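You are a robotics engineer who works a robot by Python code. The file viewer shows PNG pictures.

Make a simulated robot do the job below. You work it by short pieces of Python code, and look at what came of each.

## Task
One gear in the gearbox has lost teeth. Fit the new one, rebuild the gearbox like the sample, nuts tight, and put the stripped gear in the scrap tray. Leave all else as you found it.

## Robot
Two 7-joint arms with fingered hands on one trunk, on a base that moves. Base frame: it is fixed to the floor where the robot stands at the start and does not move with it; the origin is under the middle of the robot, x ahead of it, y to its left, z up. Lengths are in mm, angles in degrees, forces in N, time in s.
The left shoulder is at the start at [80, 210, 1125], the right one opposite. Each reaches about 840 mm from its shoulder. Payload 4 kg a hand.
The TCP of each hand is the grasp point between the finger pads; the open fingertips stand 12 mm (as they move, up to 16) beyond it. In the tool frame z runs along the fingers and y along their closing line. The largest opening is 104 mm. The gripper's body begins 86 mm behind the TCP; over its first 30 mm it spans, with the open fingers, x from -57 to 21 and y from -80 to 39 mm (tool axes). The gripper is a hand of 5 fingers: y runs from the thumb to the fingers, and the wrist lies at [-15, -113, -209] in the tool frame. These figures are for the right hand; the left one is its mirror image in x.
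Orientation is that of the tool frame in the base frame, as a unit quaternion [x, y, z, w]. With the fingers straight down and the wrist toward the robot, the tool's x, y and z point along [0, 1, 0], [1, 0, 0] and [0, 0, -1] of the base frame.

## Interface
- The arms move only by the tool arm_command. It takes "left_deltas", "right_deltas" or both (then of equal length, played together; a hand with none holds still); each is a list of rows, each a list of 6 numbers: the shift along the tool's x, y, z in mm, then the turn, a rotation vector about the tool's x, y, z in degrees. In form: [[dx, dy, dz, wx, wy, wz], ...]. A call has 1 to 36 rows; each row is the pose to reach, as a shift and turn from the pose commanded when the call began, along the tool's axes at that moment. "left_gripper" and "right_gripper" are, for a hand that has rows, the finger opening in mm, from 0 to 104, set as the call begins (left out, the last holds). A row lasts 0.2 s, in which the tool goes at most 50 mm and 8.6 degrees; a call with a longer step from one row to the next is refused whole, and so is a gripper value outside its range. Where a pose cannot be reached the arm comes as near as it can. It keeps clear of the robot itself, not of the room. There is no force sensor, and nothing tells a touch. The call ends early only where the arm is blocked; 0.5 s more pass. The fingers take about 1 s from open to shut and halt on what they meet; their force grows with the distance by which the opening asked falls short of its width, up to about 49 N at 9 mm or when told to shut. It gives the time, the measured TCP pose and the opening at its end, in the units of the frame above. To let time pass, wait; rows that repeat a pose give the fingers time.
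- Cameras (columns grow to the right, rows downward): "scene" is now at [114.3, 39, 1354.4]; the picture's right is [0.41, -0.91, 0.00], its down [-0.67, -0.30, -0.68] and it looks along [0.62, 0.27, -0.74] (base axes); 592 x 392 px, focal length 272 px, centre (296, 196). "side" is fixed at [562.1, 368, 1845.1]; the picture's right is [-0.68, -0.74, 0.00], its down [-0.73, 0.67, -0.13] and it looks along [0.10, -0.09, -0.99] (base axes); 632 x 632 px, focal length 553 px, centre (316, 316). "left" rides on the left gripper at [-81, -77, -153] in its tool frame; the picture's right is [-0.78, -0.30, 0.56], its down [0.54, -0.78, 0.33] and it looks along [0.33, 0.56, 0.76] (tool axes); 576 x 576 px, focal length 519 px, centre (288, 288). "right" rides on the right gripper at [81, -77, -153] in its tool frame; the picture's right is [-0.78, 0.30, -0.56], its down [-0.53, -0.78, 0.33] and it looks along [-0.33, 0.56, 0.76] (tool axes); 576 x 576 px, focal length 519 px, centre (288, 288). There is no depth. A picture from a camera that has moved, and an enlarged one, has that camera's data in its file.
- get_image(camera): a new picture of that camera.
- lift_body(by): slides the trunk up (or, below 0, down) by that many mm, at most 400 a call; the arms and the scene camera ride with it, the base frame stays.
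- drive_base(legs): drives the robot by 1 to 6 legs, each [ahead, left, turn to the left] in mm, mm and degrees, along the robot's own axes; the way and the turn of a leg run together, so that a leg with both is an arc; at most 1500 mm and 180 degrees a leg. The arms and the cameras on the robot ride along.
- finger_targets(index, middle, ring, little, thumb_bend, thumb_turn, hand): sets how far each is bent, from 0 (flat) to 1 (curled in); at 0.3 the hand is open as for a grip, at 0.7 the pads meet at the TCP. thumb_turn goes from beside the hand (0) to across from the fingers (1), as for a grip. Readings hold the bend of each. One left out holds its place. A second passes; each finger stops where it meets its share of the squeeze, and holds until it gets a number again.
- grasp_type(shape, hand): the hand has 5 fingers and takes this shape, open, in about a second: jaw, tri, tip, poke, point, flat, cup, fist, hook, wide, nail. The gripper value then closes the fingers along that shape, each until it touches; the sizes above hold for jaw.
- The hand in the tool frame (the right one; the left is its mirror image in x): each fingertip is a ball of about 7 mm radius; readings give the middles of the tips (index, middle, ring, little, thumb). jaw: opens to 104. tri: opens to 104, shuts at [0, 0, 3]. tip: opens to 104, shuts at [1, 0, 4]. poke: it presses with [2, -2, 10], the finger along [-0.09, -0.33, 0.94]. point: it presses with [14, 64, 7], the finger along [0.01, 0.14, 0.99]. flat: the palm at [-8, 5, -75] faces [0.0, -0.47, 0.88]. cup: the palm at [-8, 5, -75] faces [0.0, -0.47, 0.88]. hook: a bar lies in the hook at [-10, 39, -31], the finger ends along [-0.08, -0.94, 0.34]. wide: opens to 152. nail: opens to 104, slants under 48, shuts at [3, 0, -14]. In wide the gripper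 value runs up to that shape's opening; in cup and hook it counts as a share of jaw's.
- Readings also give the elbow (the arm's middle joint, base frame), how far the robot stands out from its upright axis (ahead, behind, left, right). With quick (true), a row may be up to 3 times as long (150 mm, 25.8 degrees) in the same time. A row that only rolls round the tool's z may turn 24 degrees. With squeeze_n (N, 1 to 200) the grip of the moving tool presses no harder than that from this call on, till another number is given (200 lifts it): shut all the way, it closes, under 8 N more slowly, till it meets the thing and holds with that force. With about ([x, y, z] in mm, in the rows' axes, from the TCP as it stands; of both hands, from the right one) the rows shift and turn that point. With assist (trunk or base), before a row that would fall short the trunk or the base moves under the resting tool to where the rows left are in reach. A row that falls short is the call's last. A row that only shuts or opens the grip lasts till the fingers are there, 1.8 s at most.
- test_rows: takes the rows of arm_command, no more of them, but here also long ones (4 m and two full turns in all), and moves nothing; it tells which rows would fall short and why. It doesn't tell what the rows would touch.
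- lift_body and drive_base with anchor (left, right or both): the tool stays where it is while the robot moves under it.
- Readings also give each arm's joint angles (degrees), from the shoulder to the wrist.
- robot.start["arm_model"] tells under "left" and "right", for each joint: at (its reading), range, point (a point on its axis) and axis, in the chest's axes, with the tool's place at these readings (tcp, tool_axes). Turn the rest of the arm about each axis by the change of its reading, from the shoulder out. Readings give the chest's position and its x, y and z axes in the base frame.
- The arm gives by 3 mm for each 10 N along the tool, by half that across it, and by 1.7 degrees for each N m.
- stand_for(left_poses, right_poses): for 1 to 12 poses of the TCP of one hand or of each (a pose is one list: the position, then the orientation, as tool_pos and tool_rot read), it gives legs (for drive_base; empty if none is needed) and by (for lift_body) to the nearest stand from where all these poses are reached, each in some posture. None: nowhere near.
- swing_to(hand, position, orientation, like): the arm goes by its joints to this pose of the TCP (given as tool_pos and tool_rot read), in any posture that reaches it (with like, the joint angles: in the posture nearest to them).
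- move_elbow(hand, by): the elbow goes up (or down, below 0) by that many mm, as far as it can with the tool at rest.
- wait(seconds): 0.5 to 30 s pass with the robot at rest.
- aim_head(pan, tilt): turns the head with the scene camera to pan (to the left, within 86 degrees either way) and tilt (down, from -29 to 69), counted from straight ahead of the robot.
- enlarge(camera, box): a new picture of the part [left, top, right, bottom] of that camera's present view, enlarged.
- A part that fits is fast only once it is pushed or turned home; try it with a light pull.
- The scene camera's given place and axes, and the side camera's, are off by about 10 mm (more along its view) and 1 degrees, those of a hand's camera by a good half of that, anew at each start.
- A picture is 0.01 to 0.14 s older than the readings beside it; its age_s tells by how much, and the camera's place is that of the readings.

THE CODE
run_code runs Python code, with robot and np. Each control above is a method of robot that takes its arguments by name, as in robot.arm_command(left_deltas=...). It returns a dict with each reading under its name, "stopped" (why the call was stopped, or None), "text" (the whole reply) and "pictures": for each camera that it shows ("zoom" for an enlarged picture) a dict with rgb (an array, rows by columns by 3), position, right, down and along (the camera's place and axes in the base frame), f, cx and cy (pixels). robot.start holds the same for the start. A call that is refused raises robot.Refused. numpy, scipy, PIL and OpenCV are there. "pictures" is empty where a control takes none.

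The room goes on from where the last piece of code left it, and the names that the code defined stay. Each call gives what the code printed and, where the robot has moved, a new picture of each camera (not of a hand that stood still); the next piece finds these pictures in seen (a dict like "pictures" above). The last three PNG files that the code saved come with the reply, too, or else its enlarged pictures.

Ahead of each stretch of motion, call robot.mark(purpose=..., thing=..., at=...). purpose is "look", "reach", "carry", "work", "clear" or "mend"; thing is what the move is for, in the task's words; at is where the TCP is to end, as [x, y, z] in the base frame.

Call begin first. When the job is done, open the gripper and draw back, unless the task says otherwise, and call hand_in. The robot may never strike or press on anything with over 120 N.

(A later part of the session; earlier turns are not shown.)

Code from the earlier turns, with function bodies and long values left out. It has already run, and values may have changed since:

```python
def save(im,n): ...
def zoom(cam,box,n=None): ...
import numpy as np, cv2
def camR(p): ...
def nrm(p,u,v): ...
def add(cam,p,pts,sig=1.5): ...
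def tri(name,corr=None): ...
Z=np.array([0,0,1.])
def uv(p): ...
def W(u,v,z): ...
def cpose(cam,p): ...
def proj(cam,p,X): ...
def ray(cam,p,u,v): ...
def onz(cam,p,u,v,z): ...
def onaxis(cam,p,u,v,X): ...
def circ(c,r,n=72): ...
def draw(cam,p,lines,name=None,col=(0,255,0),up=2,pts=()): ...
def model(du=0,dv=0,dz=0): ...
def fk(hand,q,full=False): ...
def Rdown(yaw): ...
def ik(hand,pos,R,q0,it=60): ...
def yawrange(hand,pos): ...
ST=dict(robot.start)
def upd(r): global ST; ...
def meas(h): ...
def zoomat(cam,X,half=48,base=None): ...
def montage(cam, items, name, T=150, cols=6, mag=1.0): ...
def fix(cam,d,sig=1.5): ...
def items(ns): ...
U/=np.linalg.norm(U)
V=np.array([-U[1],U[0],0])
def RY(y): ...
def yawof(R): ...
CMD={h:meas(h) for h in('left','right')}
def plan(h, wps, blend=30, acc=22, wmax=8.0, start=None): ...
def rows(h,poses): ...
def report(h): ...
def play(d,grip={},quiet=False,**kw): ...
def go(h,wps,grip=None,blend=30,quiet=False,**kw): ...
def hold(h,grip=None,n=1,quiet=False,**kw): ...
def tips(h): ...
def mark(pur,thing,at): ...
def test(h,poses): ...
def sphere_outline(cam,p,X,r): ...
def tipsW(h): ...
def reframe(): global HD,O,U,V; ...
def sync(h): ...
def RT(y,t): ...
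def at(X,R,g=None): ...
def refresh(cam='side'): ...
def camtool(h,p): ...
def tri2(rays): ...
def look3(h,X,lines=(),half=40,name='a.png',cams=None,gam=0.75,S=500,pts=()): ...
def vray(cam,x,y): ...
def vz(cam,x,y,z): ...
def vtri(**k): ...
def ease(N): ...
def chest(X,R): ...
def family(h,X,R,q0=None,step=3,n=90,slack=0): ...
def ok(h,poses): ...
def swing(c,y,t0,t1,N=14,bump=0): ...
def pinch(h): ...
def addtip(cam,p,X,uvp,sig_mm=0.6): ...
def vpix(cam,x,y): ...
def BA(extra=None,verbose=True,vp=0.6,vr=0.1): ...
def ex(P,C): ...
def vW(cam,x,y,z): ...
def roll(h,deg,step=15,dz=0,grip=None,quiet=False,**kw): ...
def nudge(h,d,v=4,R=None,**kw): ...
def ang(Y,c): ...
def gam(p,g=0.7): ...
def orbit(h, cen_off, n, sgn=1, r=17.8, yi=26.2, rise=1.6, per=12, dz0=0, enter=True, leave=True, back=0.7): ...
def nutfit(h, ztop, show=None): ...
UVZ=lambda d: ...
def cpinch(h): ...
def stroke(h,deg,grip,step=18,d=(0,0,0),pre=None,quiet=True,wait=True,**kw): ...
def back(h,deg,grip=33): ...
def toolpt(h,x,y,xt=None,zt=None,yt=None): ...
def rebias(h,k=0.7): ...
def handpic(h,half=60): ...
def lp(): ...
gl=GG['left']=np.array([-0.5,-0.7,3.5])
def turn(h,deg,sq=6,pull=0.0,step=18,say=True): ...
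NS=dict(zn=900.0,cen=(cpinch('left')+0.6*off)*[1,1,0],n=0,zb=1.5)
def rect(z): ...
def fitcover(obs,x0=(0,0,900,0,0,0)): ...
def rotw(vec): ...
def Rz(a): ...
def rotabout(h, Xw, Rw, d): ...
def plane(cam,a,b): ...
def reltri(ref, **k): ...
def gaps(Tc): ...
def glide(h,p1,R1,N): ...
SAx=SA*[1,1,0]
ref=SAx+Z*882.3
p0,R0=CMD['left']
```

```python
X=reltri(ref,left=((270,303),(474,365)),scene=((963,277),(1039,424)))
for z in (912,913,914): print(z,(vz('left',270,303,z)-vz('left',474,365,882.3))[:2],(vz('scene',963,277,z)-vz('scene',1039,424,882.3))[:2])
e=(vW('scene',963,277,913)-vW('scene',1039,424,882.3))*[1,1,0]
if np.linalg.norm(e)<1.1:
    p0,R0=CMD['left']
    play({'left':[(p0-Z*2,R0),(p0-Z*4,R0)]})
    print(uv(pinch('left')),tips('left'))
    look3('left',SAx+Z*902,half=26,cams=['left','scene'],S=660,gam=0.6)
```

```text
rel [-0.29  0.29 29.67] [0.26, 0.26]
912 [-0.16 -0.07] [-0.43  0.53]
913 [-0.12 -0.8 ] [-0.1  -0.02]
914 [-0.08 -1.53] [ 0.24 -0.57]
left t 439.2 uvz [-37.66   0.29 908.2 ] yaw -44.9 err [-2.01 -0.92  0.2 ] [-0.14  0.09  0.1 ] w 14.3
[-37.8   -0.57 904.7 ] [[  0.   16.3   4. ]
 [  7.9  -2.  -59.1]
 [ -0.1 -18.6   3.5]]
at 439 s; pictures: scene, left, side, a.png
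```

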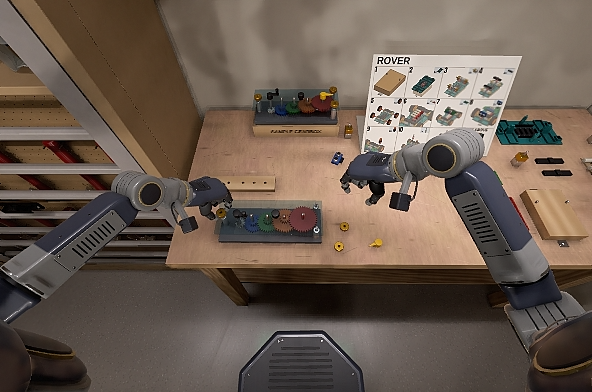

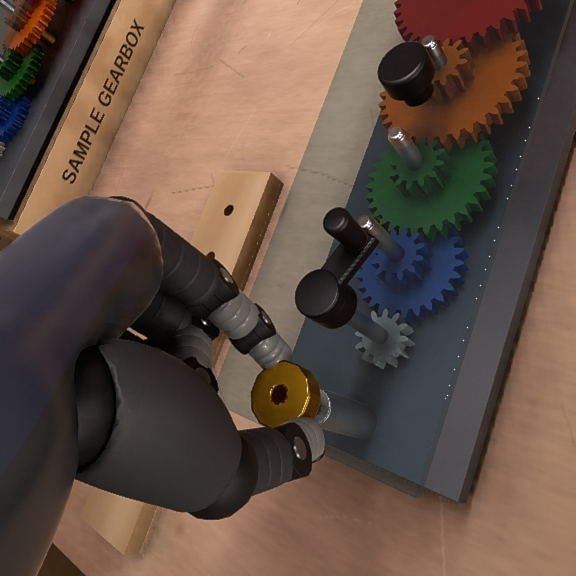

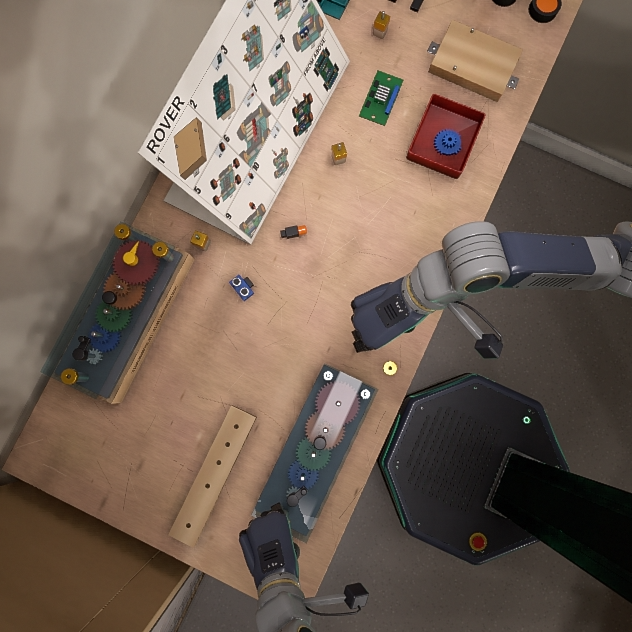

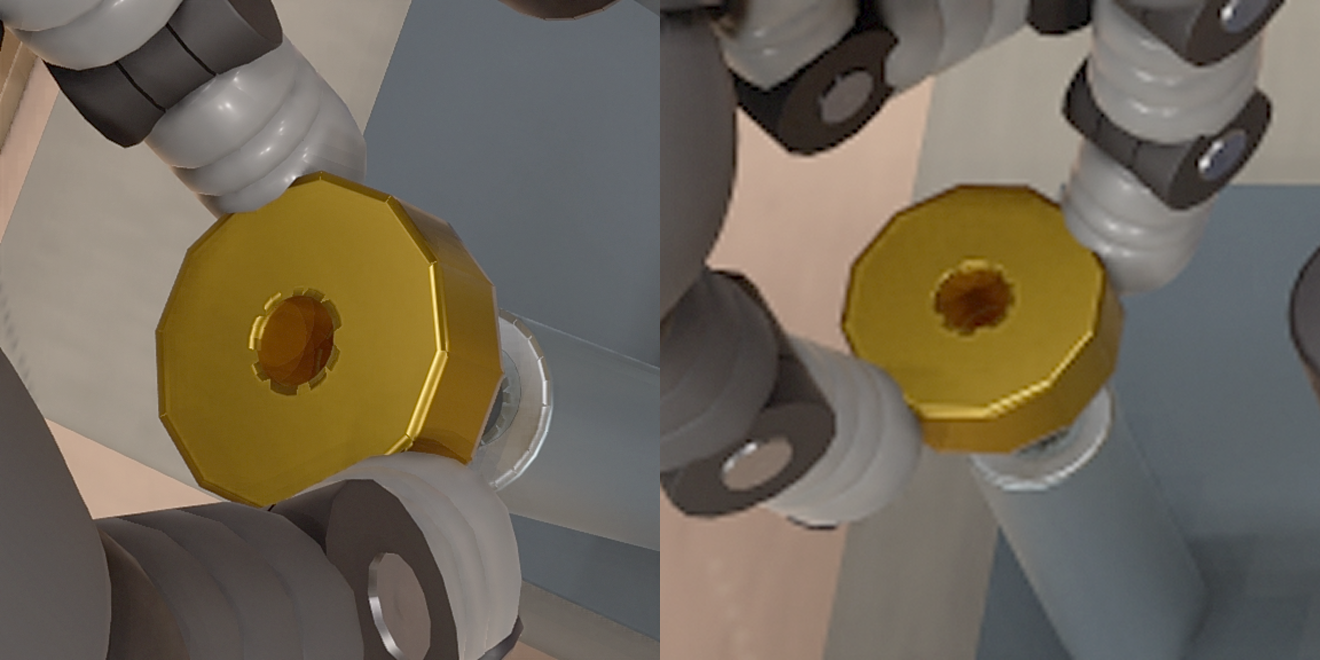

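```python
mark('work','nut A',at(SAx+Z*896,RY(-55),gl))
stroke('left',-10,None,step=4,d=-Z*5.2,wait=False)
print(uv(pinch('left')),tips('left'),UVZ(meas('left')[0]-CMD['left'][0]))
look3('left',SAx+Z*902,half=26,cams=['left','scene'],S=660,gam=0.6,lines=[circ(SAx+Z*904.2,12.1),circ(SAx+Z*904.2,3.3)])
```

```text
[-37.82  -0.45 900.3 ] [[  0.   16.3   4. ]
 [  8.1  -3.  -59.7]
 [ -0.1 -18.6   3.5]] [-2.03 -0.83  1.  ]
at 440 s; pictures: scene, left, side, a.png
```

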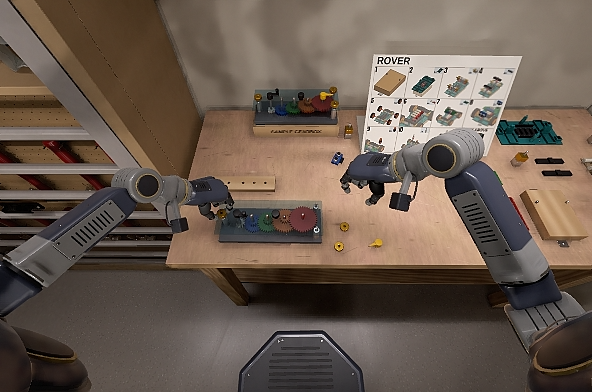

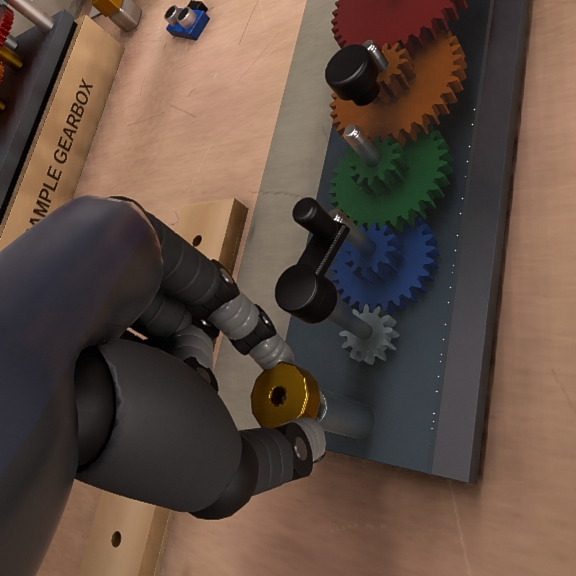

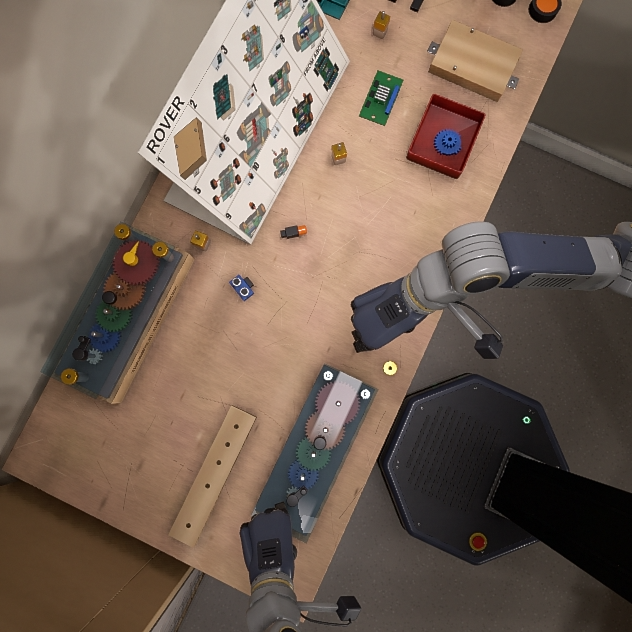

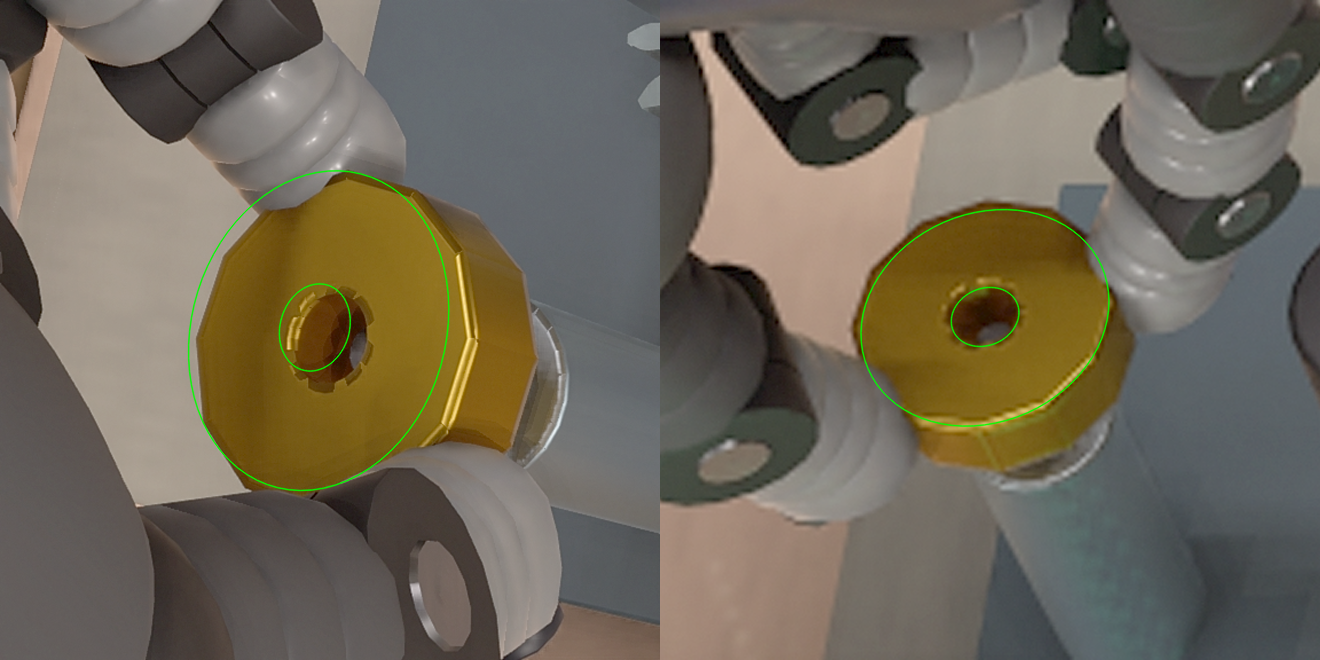

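```python
print({k:(uv(v) if k=='cen' else v) for k,v in NS.items()}, uv(cpinch('left')), yawof(CMD['left'][1]))
off,ar=nutfit('left',904.2); print(UVZ(off),ar)
NS=dict(zn=904.2,cen=(cpinch('left')+off*0.6)*[1,1,0],n=0,zb=-0.5,deg=0)
for i in range(3):
    if not back('left',110): break
    if not turn('left',-110,sq=6): break
print(NS['deg'],NS['zn'])
look3('left',SAx+Z*902,half=26,cams=['left','scene'],S=660,gam=0.6,lines=[circ(SAx+Z*NS['zn'],12.1),circ(SAx+Z*NS['zn'],3.3)])
```

```text
{'zn': 904.3777777777772, 'cen': array([-37.18,  -0.48,   0.  ]), 'n': 18, 'zb': 1.5, 'deg': 1970} [-35.79   0.36 899.3 ] -55.0
[-0.56  0.18  0.  ] 0.9906012724944476
1 off [ 0.9 -0.2] ar 1.077 w 20.2 x -0.4 -0.6 y 17.6 -17.7 err [-3.3 -0.6  0. ] z -4.5
2 off [-0.5  0. ] ar 1.058 w 23.3 x -1.6 -3.1 y 16.6 -16.0 err [-1.1 -2.9 -2.1] z -6.6
3 off [ 2.7 -0.2] ar 1.060 w 21.8 x -0.5 -0.2 y 17.4 -17.9 err [-1.3 -0.8 -0.8] z -5.3
-330 903.4666666666668
at 457 s; pictures: scene, left, side, a.png
```

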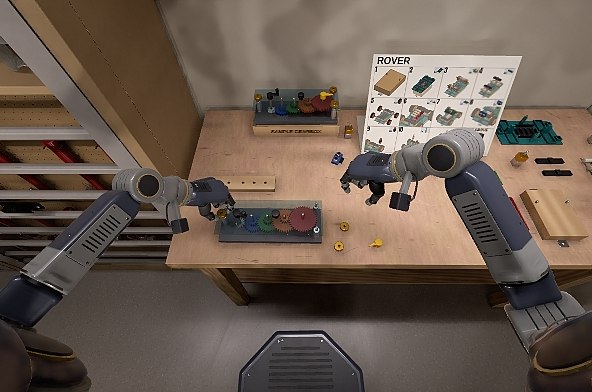

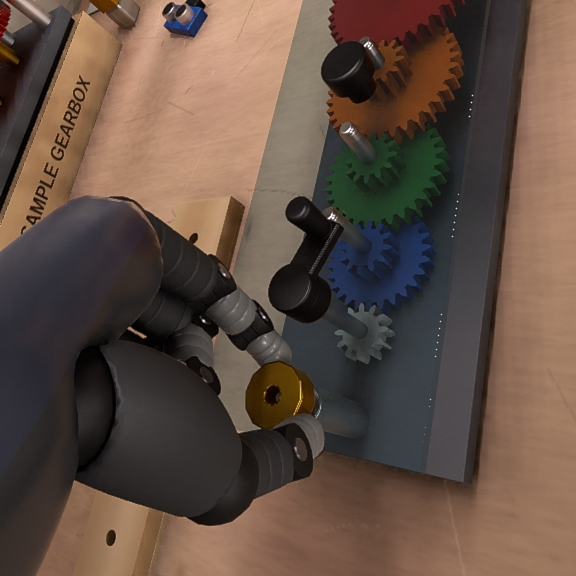

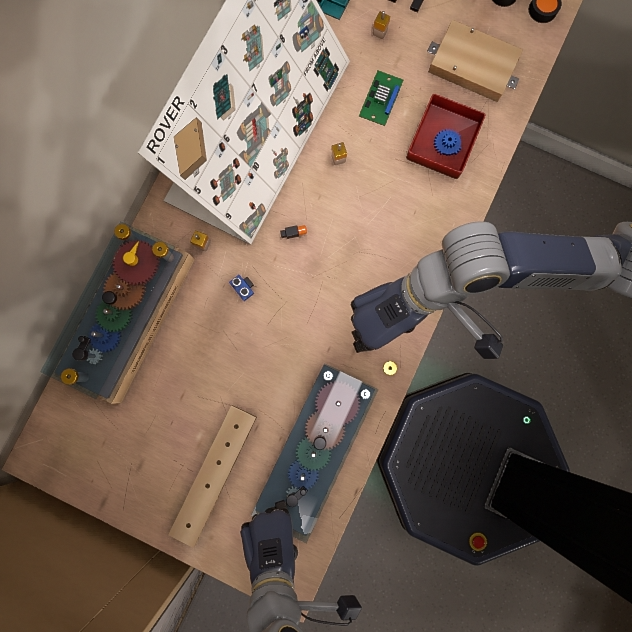

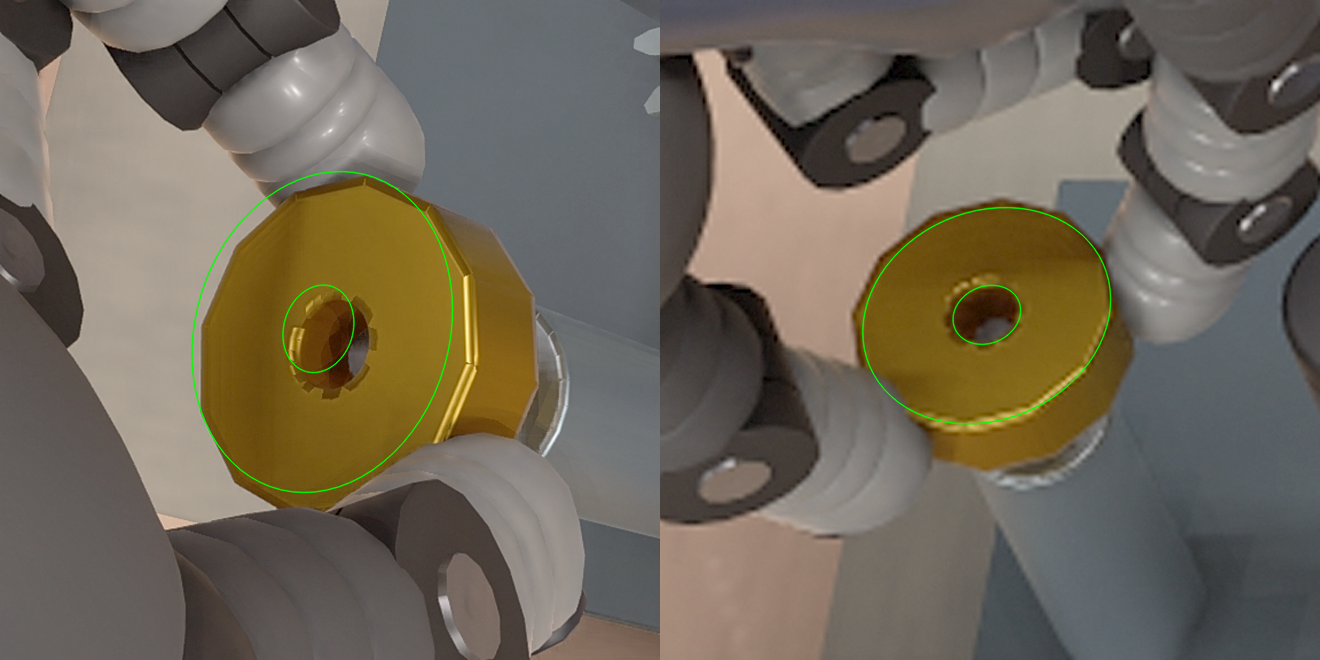

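```python
NS['zb']=1.0
for i in range(6):
    if not back('left',110): break
    if not turn('left',-110,sq=6): break
print(NS['deg'],NS['zn'])
look3('left',SAx+Z*902,half=26,cams=['left','scene'],S=660,gam=0.6,lines=[circ(SAx+Z*NS['zn'],12.1),circ(SAx+Z*NS['zn'],3.3)])
```

```text
4 off [-0.3 -0.3] ar 1.072 w 22.8 x -0.2 -0.8 y 16.7 -18.3 err [-2.9 -0.3 -1.7] z -4.7
5 off [-1.7  1.9] ar 1.075 w 22.9 x -0.3 -1.9 y 17.2 -18.1 err [-3.1  0.2  0. ] z -3.0
6 off [-2.3 -1.1] ar 1.078 w 20.8 x -0.6 -0.1 y 17.0 -17.5 err [-3.2 -0.  -0.9] z -3.9
7 off [-0.6 -0.6] ar 1.084 w 19.9 x 0.3 0.7 y 16.9 -17.4 err [-2.3  0.1  0.7] z -2.3
8 off [-0.3  3. ] ar 1.083 w 20.5 x -0.4 -0.9 y 16.1 -19.2 err [-2.   0.6 -0.8] z -3.8
9 off [-1.5 -0.2] ar 1.084 w 21.8 x 0.0 -1.3 y 16.3 -17.9 err [-1.1 -0.5 -1.3] z -4.3
-990 902.0000000000003
at 489 s; pictures: scene, side, a.png
```

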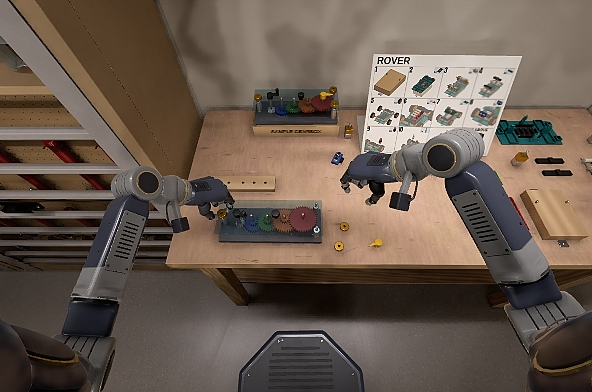

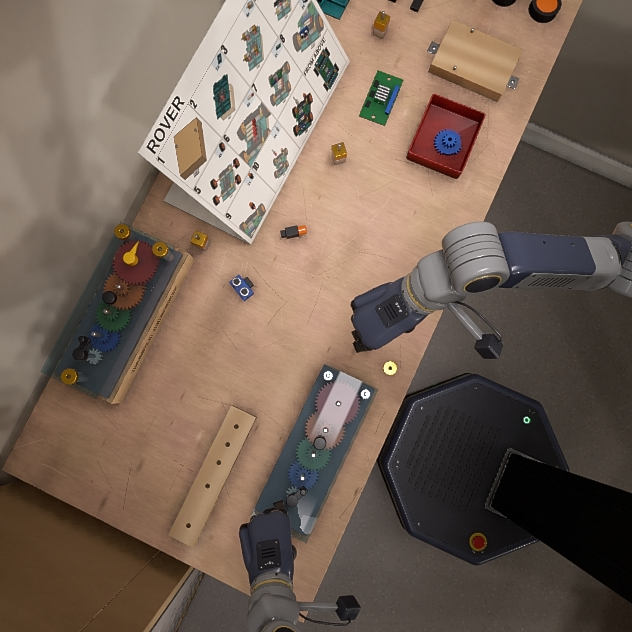

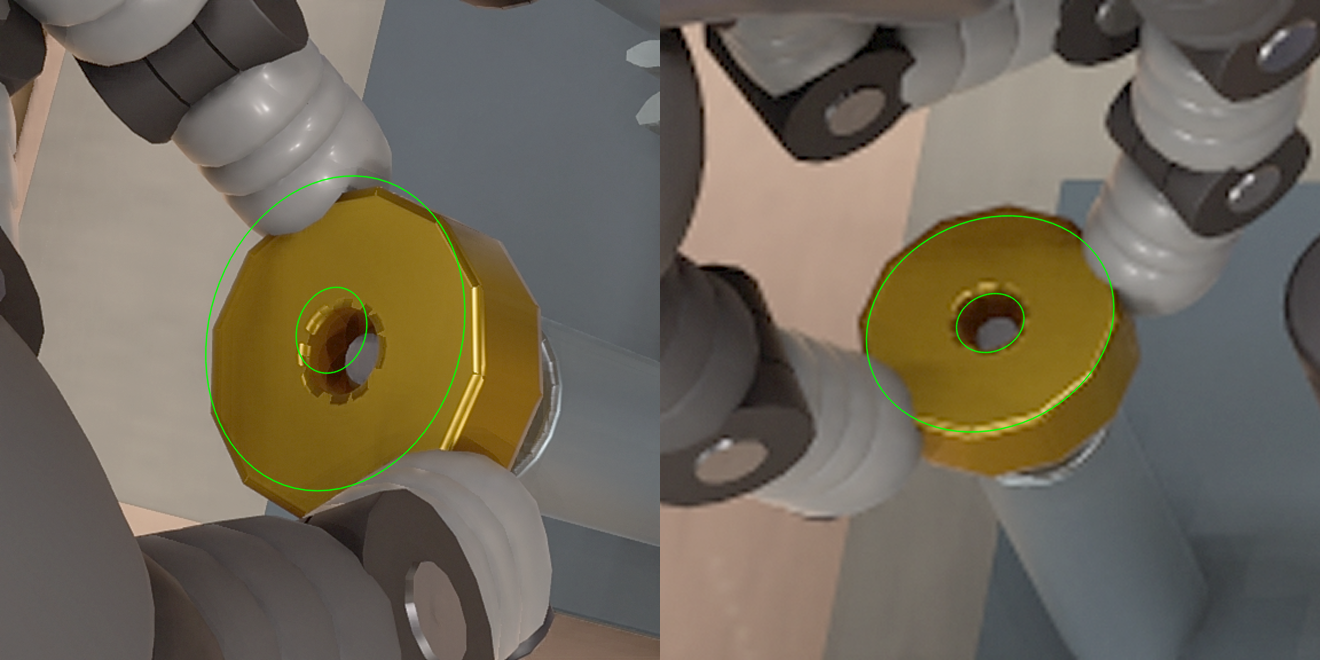

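```python
NS['zb']=0.0
print(ST['left_elbow'],ST['left_joint angles'])
for i in range(5):
    if not back('left',110): break
    if not turn('left',-110,sq=6): break
print(NS['deg'],NS['zn'],ST['left_elbow'],ST['left_joint angles'])
look3('left',SAx+Z*902,half=26,cams=['left','scene'],S=660,gam=0.6,lines=[circ(SAx+Z*NS['zn'],12.1),circ(SAx+Z*NS['zn'],3.3)])
```

```text
[76.6, 552.3, 1055.4] [67.3, 28.5, -71.2, 88.1, 56.2, -73.8, -53.4]
10 off [-0.7 -0.7] ar 1.097 w 21.8 x 0.3 -1.8 y 16.7 -17.8 err [-1.9 -0.9 -0.4] z -4.4
11 off [1.2 0.1] ar 1.072 w 19.5 x -0.2 0.3 y 16.7 -16.5 err [-2.8 -0.2 -0.6] z -4.6
12 off [-0.1 -1. ] ar 1.080 w 19.7 x -0.1 -1.2 y 15.9 -18.7 err [-1.7  0.1 -0.6] z -4.6
13 off [1.7 1.8] ar 1.066 w 20.2 x -0.1 0.1 y 17.6 -18.4 err [-1.6 -0.4 -1. ] z -5.0
14 off [-0.6 -0.9] ar 1.075 w 21.6 x -0.6 -1.6 y 16.4 -17.6 err [-3.4  0.7  0.8] z -3.2
-1540 900.7777777777783 [78.5, 541.7, 1050.1] [66.5, 26.8, -69.0, 87.9, 54.9, -74.5, -55.0]
at 518 s; pictures: scene, side, a.png
```

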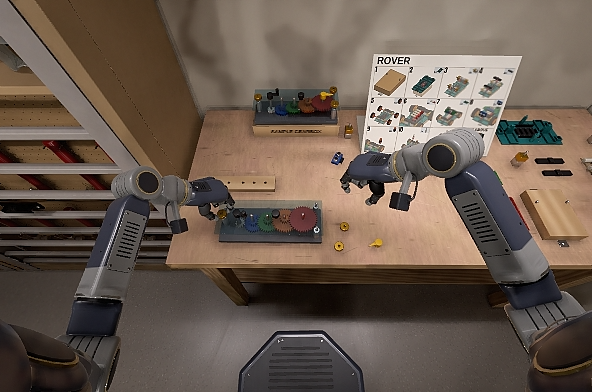

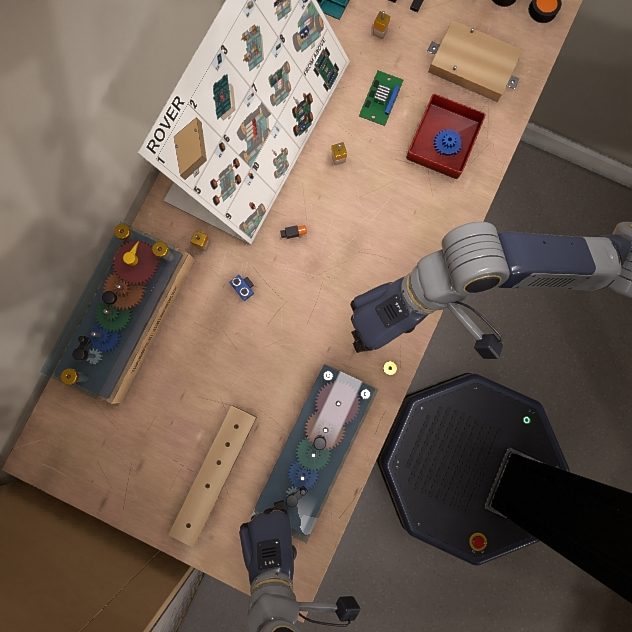

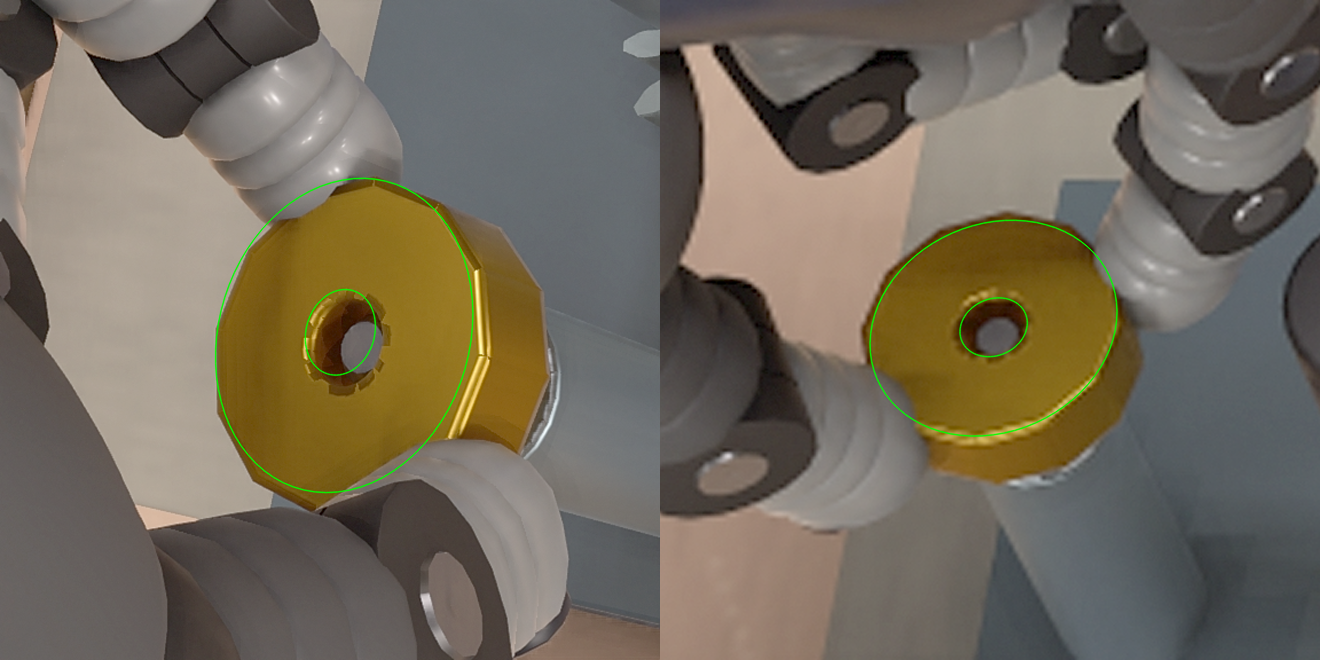

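```python
def nuttop(h,zt,S=360,half=15.0):
    off,ar=nutfit(h,zt); c=pinch(h)*[1,1,0]+off+Z*zt
    p=zoomat(h,c,52); t=np.linspace(-half,half,S); uu,vv=np.meshgrid(t,-t)
    Xs=c+uu.reshape(-1,1)*U+vv.reshape(-1,1)*V; q=(proj(h,p,Xs)-0.5).astype(np.float32)
    im=cv2.remap(np.ascontiguousarray(p['rgb']),q[:,0].reshape(S,S),q[:,1].reshape(S,S),cv2.INTER_CUBIC)
    im=(255*(im/255.)**0.6).astype(np.uint8)
    # fit a 12-gon to the top face's edges
    gimg=cv2.GaussianBlur(im.astype(np.float32),(0,0),1.2); gx=cv2.Sobel(gimg,cv2.CV_32F,1,0); gy=cv2.Sobel(gimg,cv2.CV_32F,0,1); k=(S-1)/(2*half)
    def score(x):
        a=np.radians(x[2]+30*np.arange(13)); Pv=np.c_[np.cos(a),np.sin(a)]*x[3]+x[:2]; f=np.linspace(0.06,0.94,12)[:,None,None]
        Q=Pv[:-1]*(1-f)+Pv[1:]*f; am=(a[:-1]+a[1:])/2
        X_=((Q[...,0]+half)*k).astype(np.float32); Y_=((half-Q[...,1])*k).astype(np.float32)
        sx=cv2.remap(gx,X_,Y_,cv2.INTER_LINEAR); sy=cv2.remap(gy,X_,Y_,cv2.INTER_LINEAR)
        gn=sx*np.cos(am)[None,:,None]-sy*np.sin(am)[None,:,None]
        return np.sqrt(np.linalg.norm(gn.mean(0),axis=1)).sum()
    from scipy.optimize import minimize
    cand=sorted(((score(np.array([a,b,ph,r])),a,b,ph,r) for a in np.arange(-1,1.01,0.25) for b in np.arange(-1,1.01,0.25) for ph in np.arange(0,30,2.5) for r in (12.0,12.25,12.5)),reverse=True)[:4]
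    best=min((minimize(lambda x:-score(x),np.array(c_[1:]),method='Nelder-Mead',options=dict(xatol=0.02,fatol=0.01,initial_simplex=np.array(c_[1:])+np.vstack([np.zeros(4),np.diag([.15,.15,1.5,.12])]))) for c_ in cand),key=lambda r:r.fun)
    x=best.x; ph=x[2]%30
    for a in np.radians(ph+30*np.arange(12)):
        e=np.array([np.cos(a),np.sin(a)]); p1=x[:2]+e*(x[3]+0.4); p2=x[:2]+e*(x[3]+2.0)
        cv2.line(im,(int((p1[0]+half)*k),int((half-p1[1])*k)),(int((p2[0]+half)*k),int((half-p2[1])*k)),(0,255,0),1,cv2.LINE_AA)
    cv2.putText(im,'%.1f'%ph,(4,18),0,0.6,(255,255,255),1)
    return ph,im
NI=[]
ph,im=nuttop('left',NS['zn']); NI.append(im); print(ph)
for i in range(2):
    if not back('left',110): break
    ph,im=nuttop('left',NS['zn']); NI.append(im); print('open',ph)
    o_=turn('left',-110,sq=6)
    ph,im=nuttop('left',NS['zn']); NI.append(im); print('turned',ph)
    if not o_: break
save(np.hstack(NI),'a.png')
```

```text
2.2351216149964506
open 1.520746792969394
15 off [-0.2 -0.8] ar 1.090 w 21.2 x -0.5 -1.5 y 18.4 -16.5 err [-3.5 -0.6 -0. ] z -4.0
turned 4.632570856187483
open 4.0087165097724
16 off [ 2.1 -0.4] ar 1.078 w 21.1 x -0.7 -1.4 y 16.9 -18.5 err [-2.   1.2  0.7] z -3.3
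turned 7.515540167797851
at 529 s; pictures: scene, side, a.png
```

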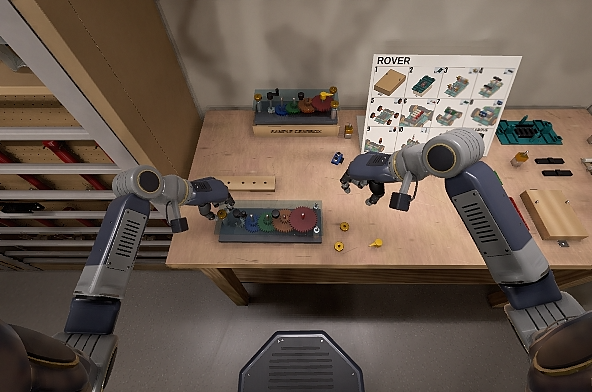

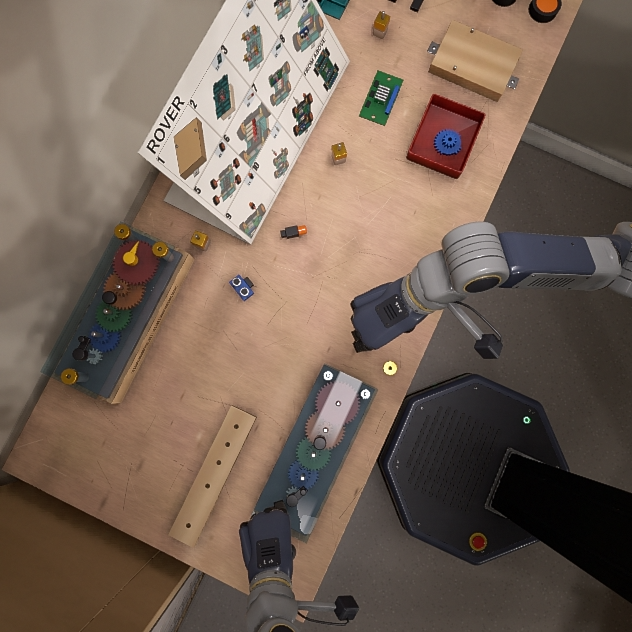

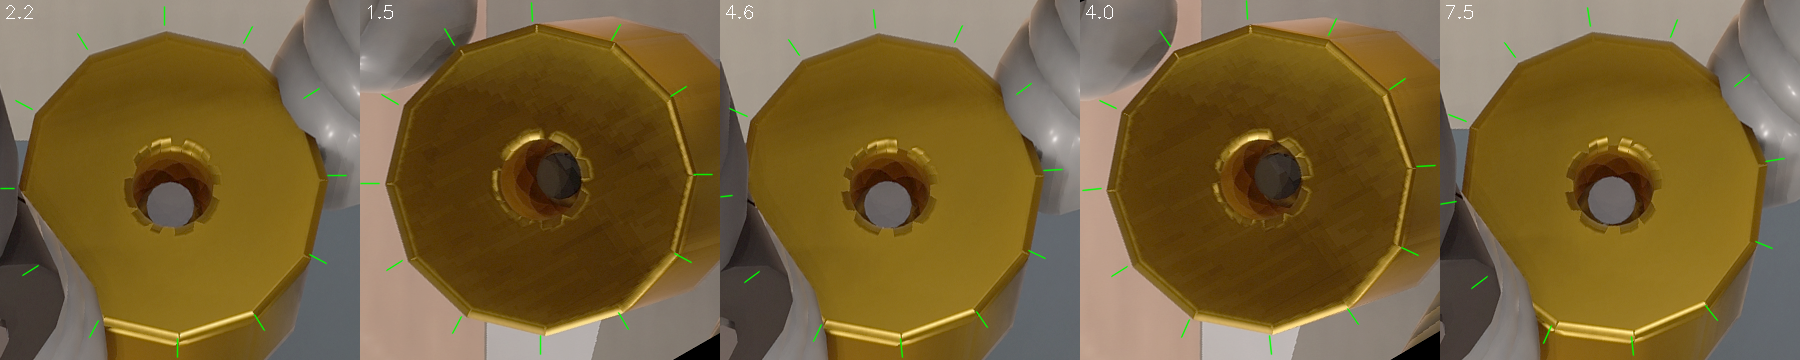

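```python
def tighten_light(h,deg,nmax,exp,sq=6,ph0=None):
    NI=[]
    for i in range(nmax):
        if not back(h,-deg): break
        a,im=nuttop(h,NS['zn']); NI.append(im)
        o_=turn(h,deg,sq=sq); NS['zn']=max(NS['zn'],900.3)
        b,im=nuttop(h,NS['zn']); NI.append(im); dv=(b-a-exp+15)%30-15; print('   phase %.1f -> %.1f, off the free run by %.1f'%(a,b,dv))
        if not o_ or abs(dv)>5: break
    save(np.hstack(NI[-4:]),'a.png')
tighten_light('left',-110,2,-117)
```

```text
17 off [ 0.6 -1.2] ar 1.082 w 18.8 x 0.0 -4.3 y 14.6 -17.4 err [ 2.  -2.1  0.5] z -3.5
   phase 8.0 -> 11.7, off the free run by 0.7
at 535 s; pictures: scene, left, side, a.png
```

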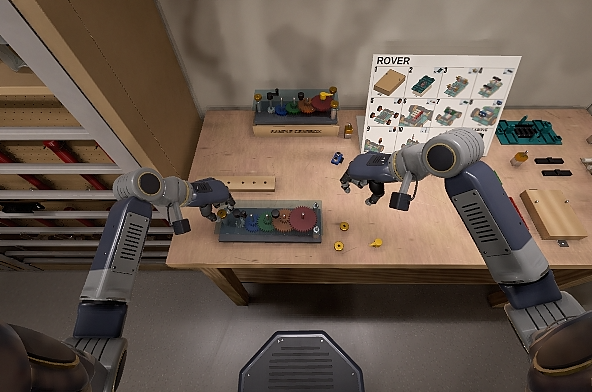

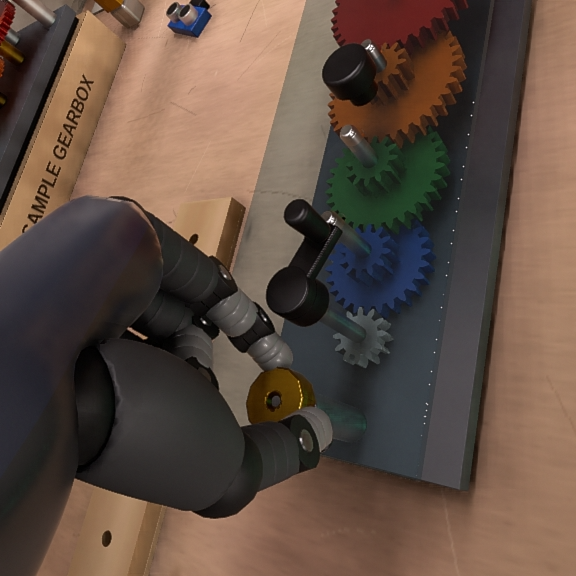

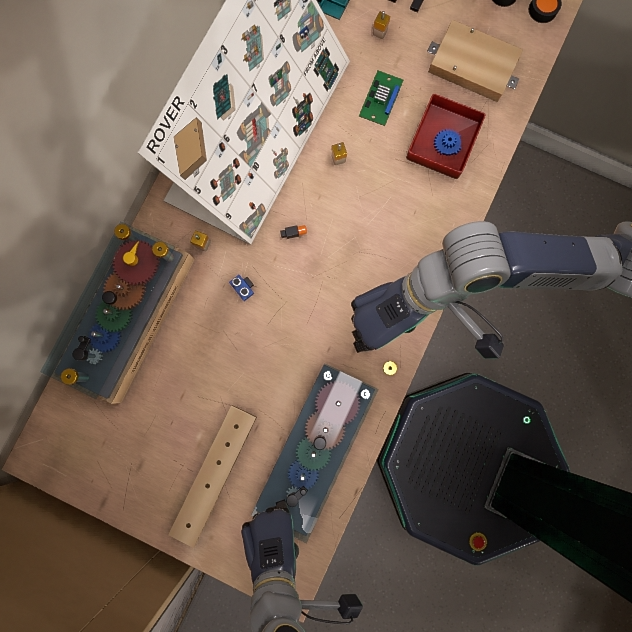

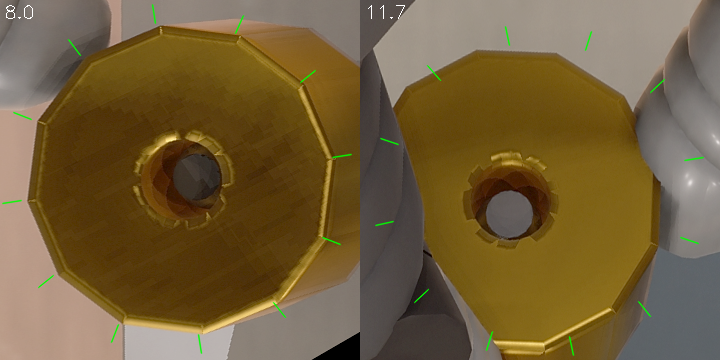

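```python
NS['zn']=900.4; NS['zb']=-0.7
back('left',80)
a,im=nuttop('left',NS['zn']); NI=[im]
def firm(h,deg,sq):
    off,ar=nutfit(h,NS['zn']); zt=NS['zn']-4.8; dz=zt-pinch(h)[2]
    print('centre off',UVZ(off).round(1),'dz %.1f'%dz,'ar %.3f'%ar)
    if np.linalg.norm(off)>4.5: return False
    pre=off*0.8+Z*dz*0.7
    if np.linalg.norm(pre)>0.7: play({h:[(CMD[h][0]+pre,CMD[h][1])]},quiet=True)
    stroke(h,deg,0,step=8,squeeze_n=sq)
    t=tips(h); print('w',ST[h+'_gripper_width'],'tips',t[0],t[2],'err',UVZ(meas(h)[0]-CMD[h][0]).round(1),'z %.1f'%(pinch(h)[2]-NS['zn']))
    return True
firm('left',-40,12)
b,im=nuttop('left',NS['zn']); NI.append(im); print(a,b)
save(np.hstack(NI),'a.png')
```

```text
centre off [0. 2. 0.] dz -0.9 ar 1.077
w 18.2 tips [-0.3 14.7  3.6] [ -4.7 -14.5   2.8] err [ 1.2 -1.4  1.4] z -3.9
14.828710643882662 16.53171350835001
at 540 s; pictures: scene, left, side, a.png
```

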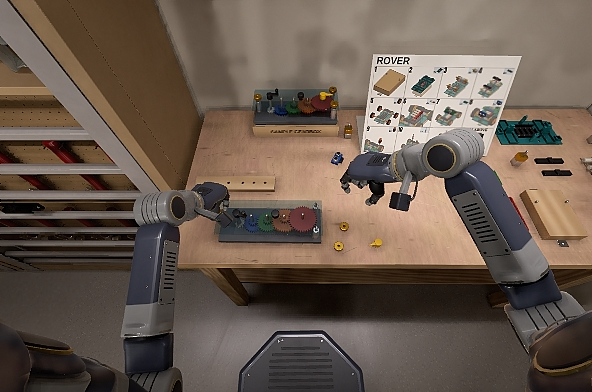

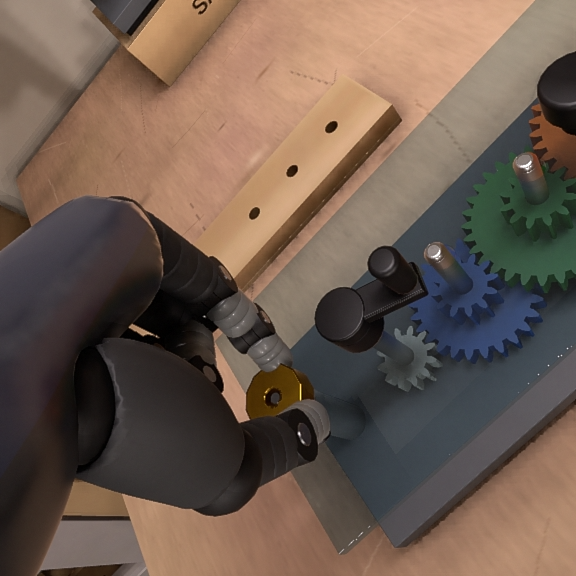

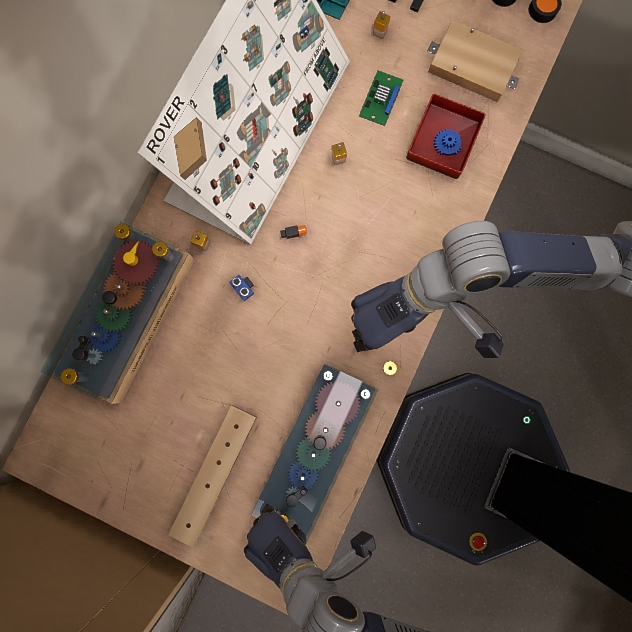

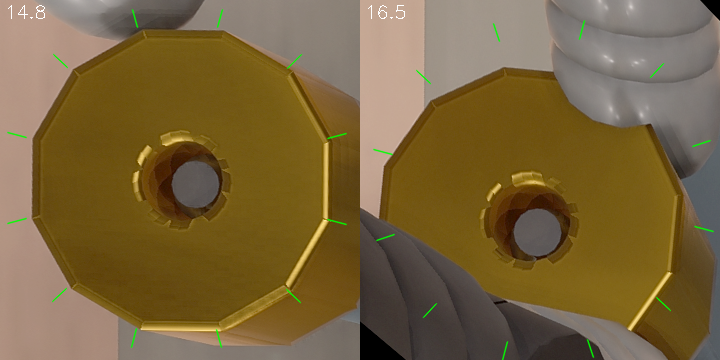

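```python
Rl=RY(-20); rest=at(W(-225,-175,1030),Rl,gl)
mark('clear','nut A',rest)
p0,R0=CMD['left']
play({'left':[(p0,R0)]},{'left':36})
pl=plan('left',[(p0+Z*45,R0,18),(rest,Rl,40)],blend=22)
Rb=RY(50); NB=W(297.4,-0.3,834); tgt=at(NB+Z*14,Rb)
pr=plan('right',[(at(NB+Z*60,Rb),Rb,24),(tgt,Rb,14)],blend=15)
print(len(pl),len(pr),ok('left',pl),ok('right',pr))
play({'left':pl})
mark('reach','nut B',at(NB-Z*4,Rb))
play({'right':pr},{'right':36})
off,ar=nutfit('right',834,show='c.png'); print(uv(pinch('right')),UVZ(off),ar)
look3('left',SAx+Z*895,half=30,cams=['scene','side'],S=660,gam=0.6,lines=[circ(SAx+Z*900.2,12.1),rect(887.3)+U*1.5+V*0.3])
```

```text
left t 541.5 uvz [-37.37   1.57 898.7 ] yaw -14.8 err [-1.07 -1.05  0.13] [0.   0.   0.15] w 37.9
11 9 every row is in reach every row is in reach
left t 544.2 uvz [-223.44 -175.25 1034.5 ] yaw -19.7 err [ 1.79 -1.08  1.  ] [ 0.15 -0.06  0.29] w 38.4
right t 546.5 uvz [295.1    0.99 851.5 ] yaw 50.1 err [-2.11  0.74  0.  ] [-0.02 -0.26  0.14] w 36.7
[295.26   0.08 848.  ] [ 1.78 -2.    0.  ] 1.0874039276801275
at 546 s; pictures: scene, right, left, side, c.png, a.png
```

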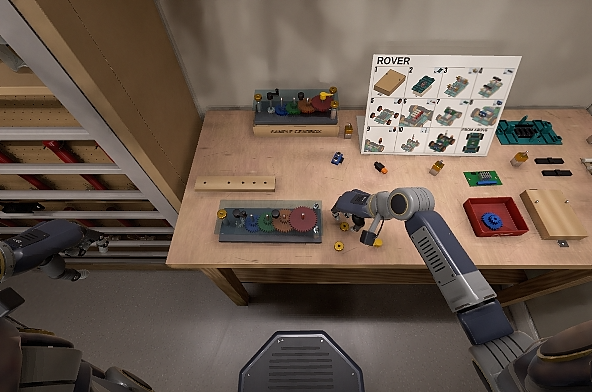

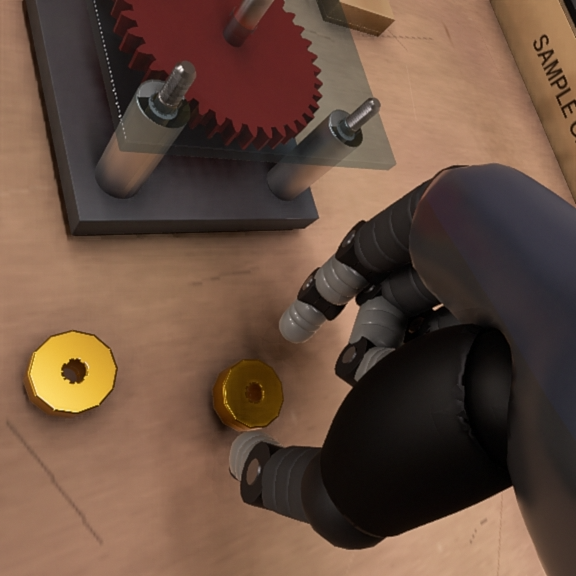

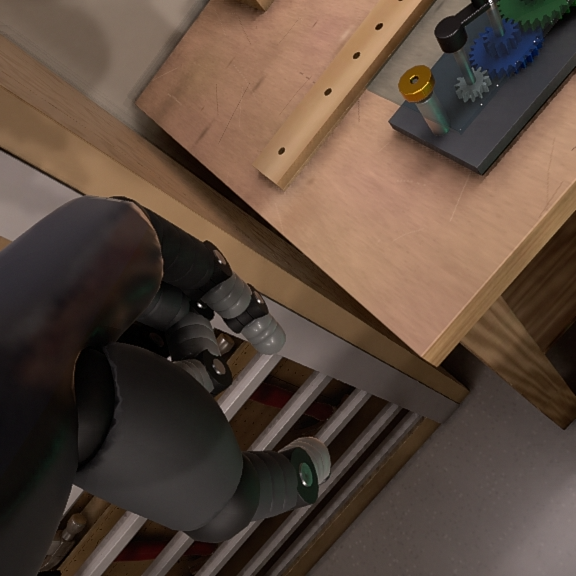

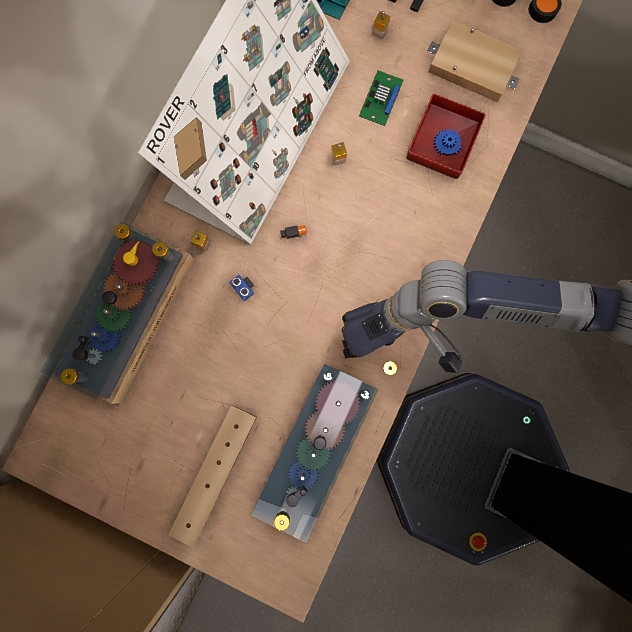

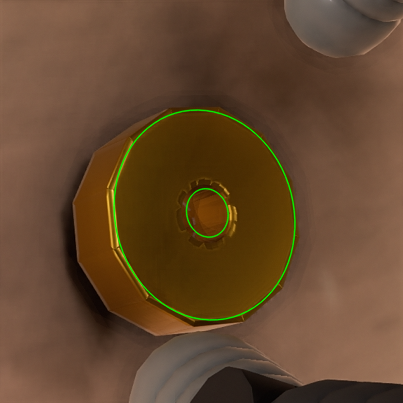

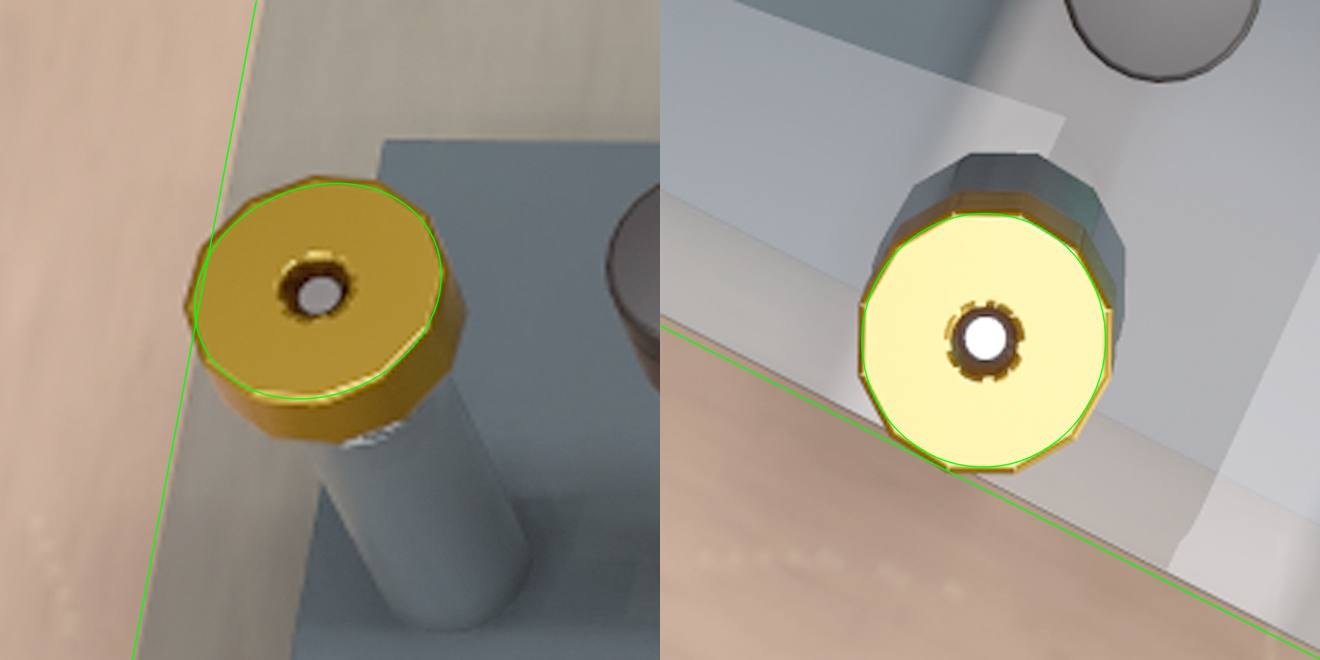

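```python
nudge('right',off*0.7+Z*(830.3-pinch('right')[2]),v=7,grip=34)
off,ar=nutfit('right',834,show='c.png'); print(uv(pinch('right')),UVZ(off),ar)
if np.linalg.norm(off)<1.7 and 0.95<ar<1.2:
    hold('right',0,n=2,squeeze_n=6)
    off,ar=nutfit('right',834,show='c.png'); print(uv(pinch('right')),UVZ(off),ar,tips('right'))
```

```text
right t 547.5 uvz [297.68   0.74 833.2 ] yaw 50.0 err [-0.77  1.89 -0.6 ] [-0.02 -0.26  0.03] w 35.4
[297.85  -0.17 829.7 ] [-1.28 -2.55  0.  ] 1.4563760738420284
at 548 s; pictures: scene, right, side, c.png
```

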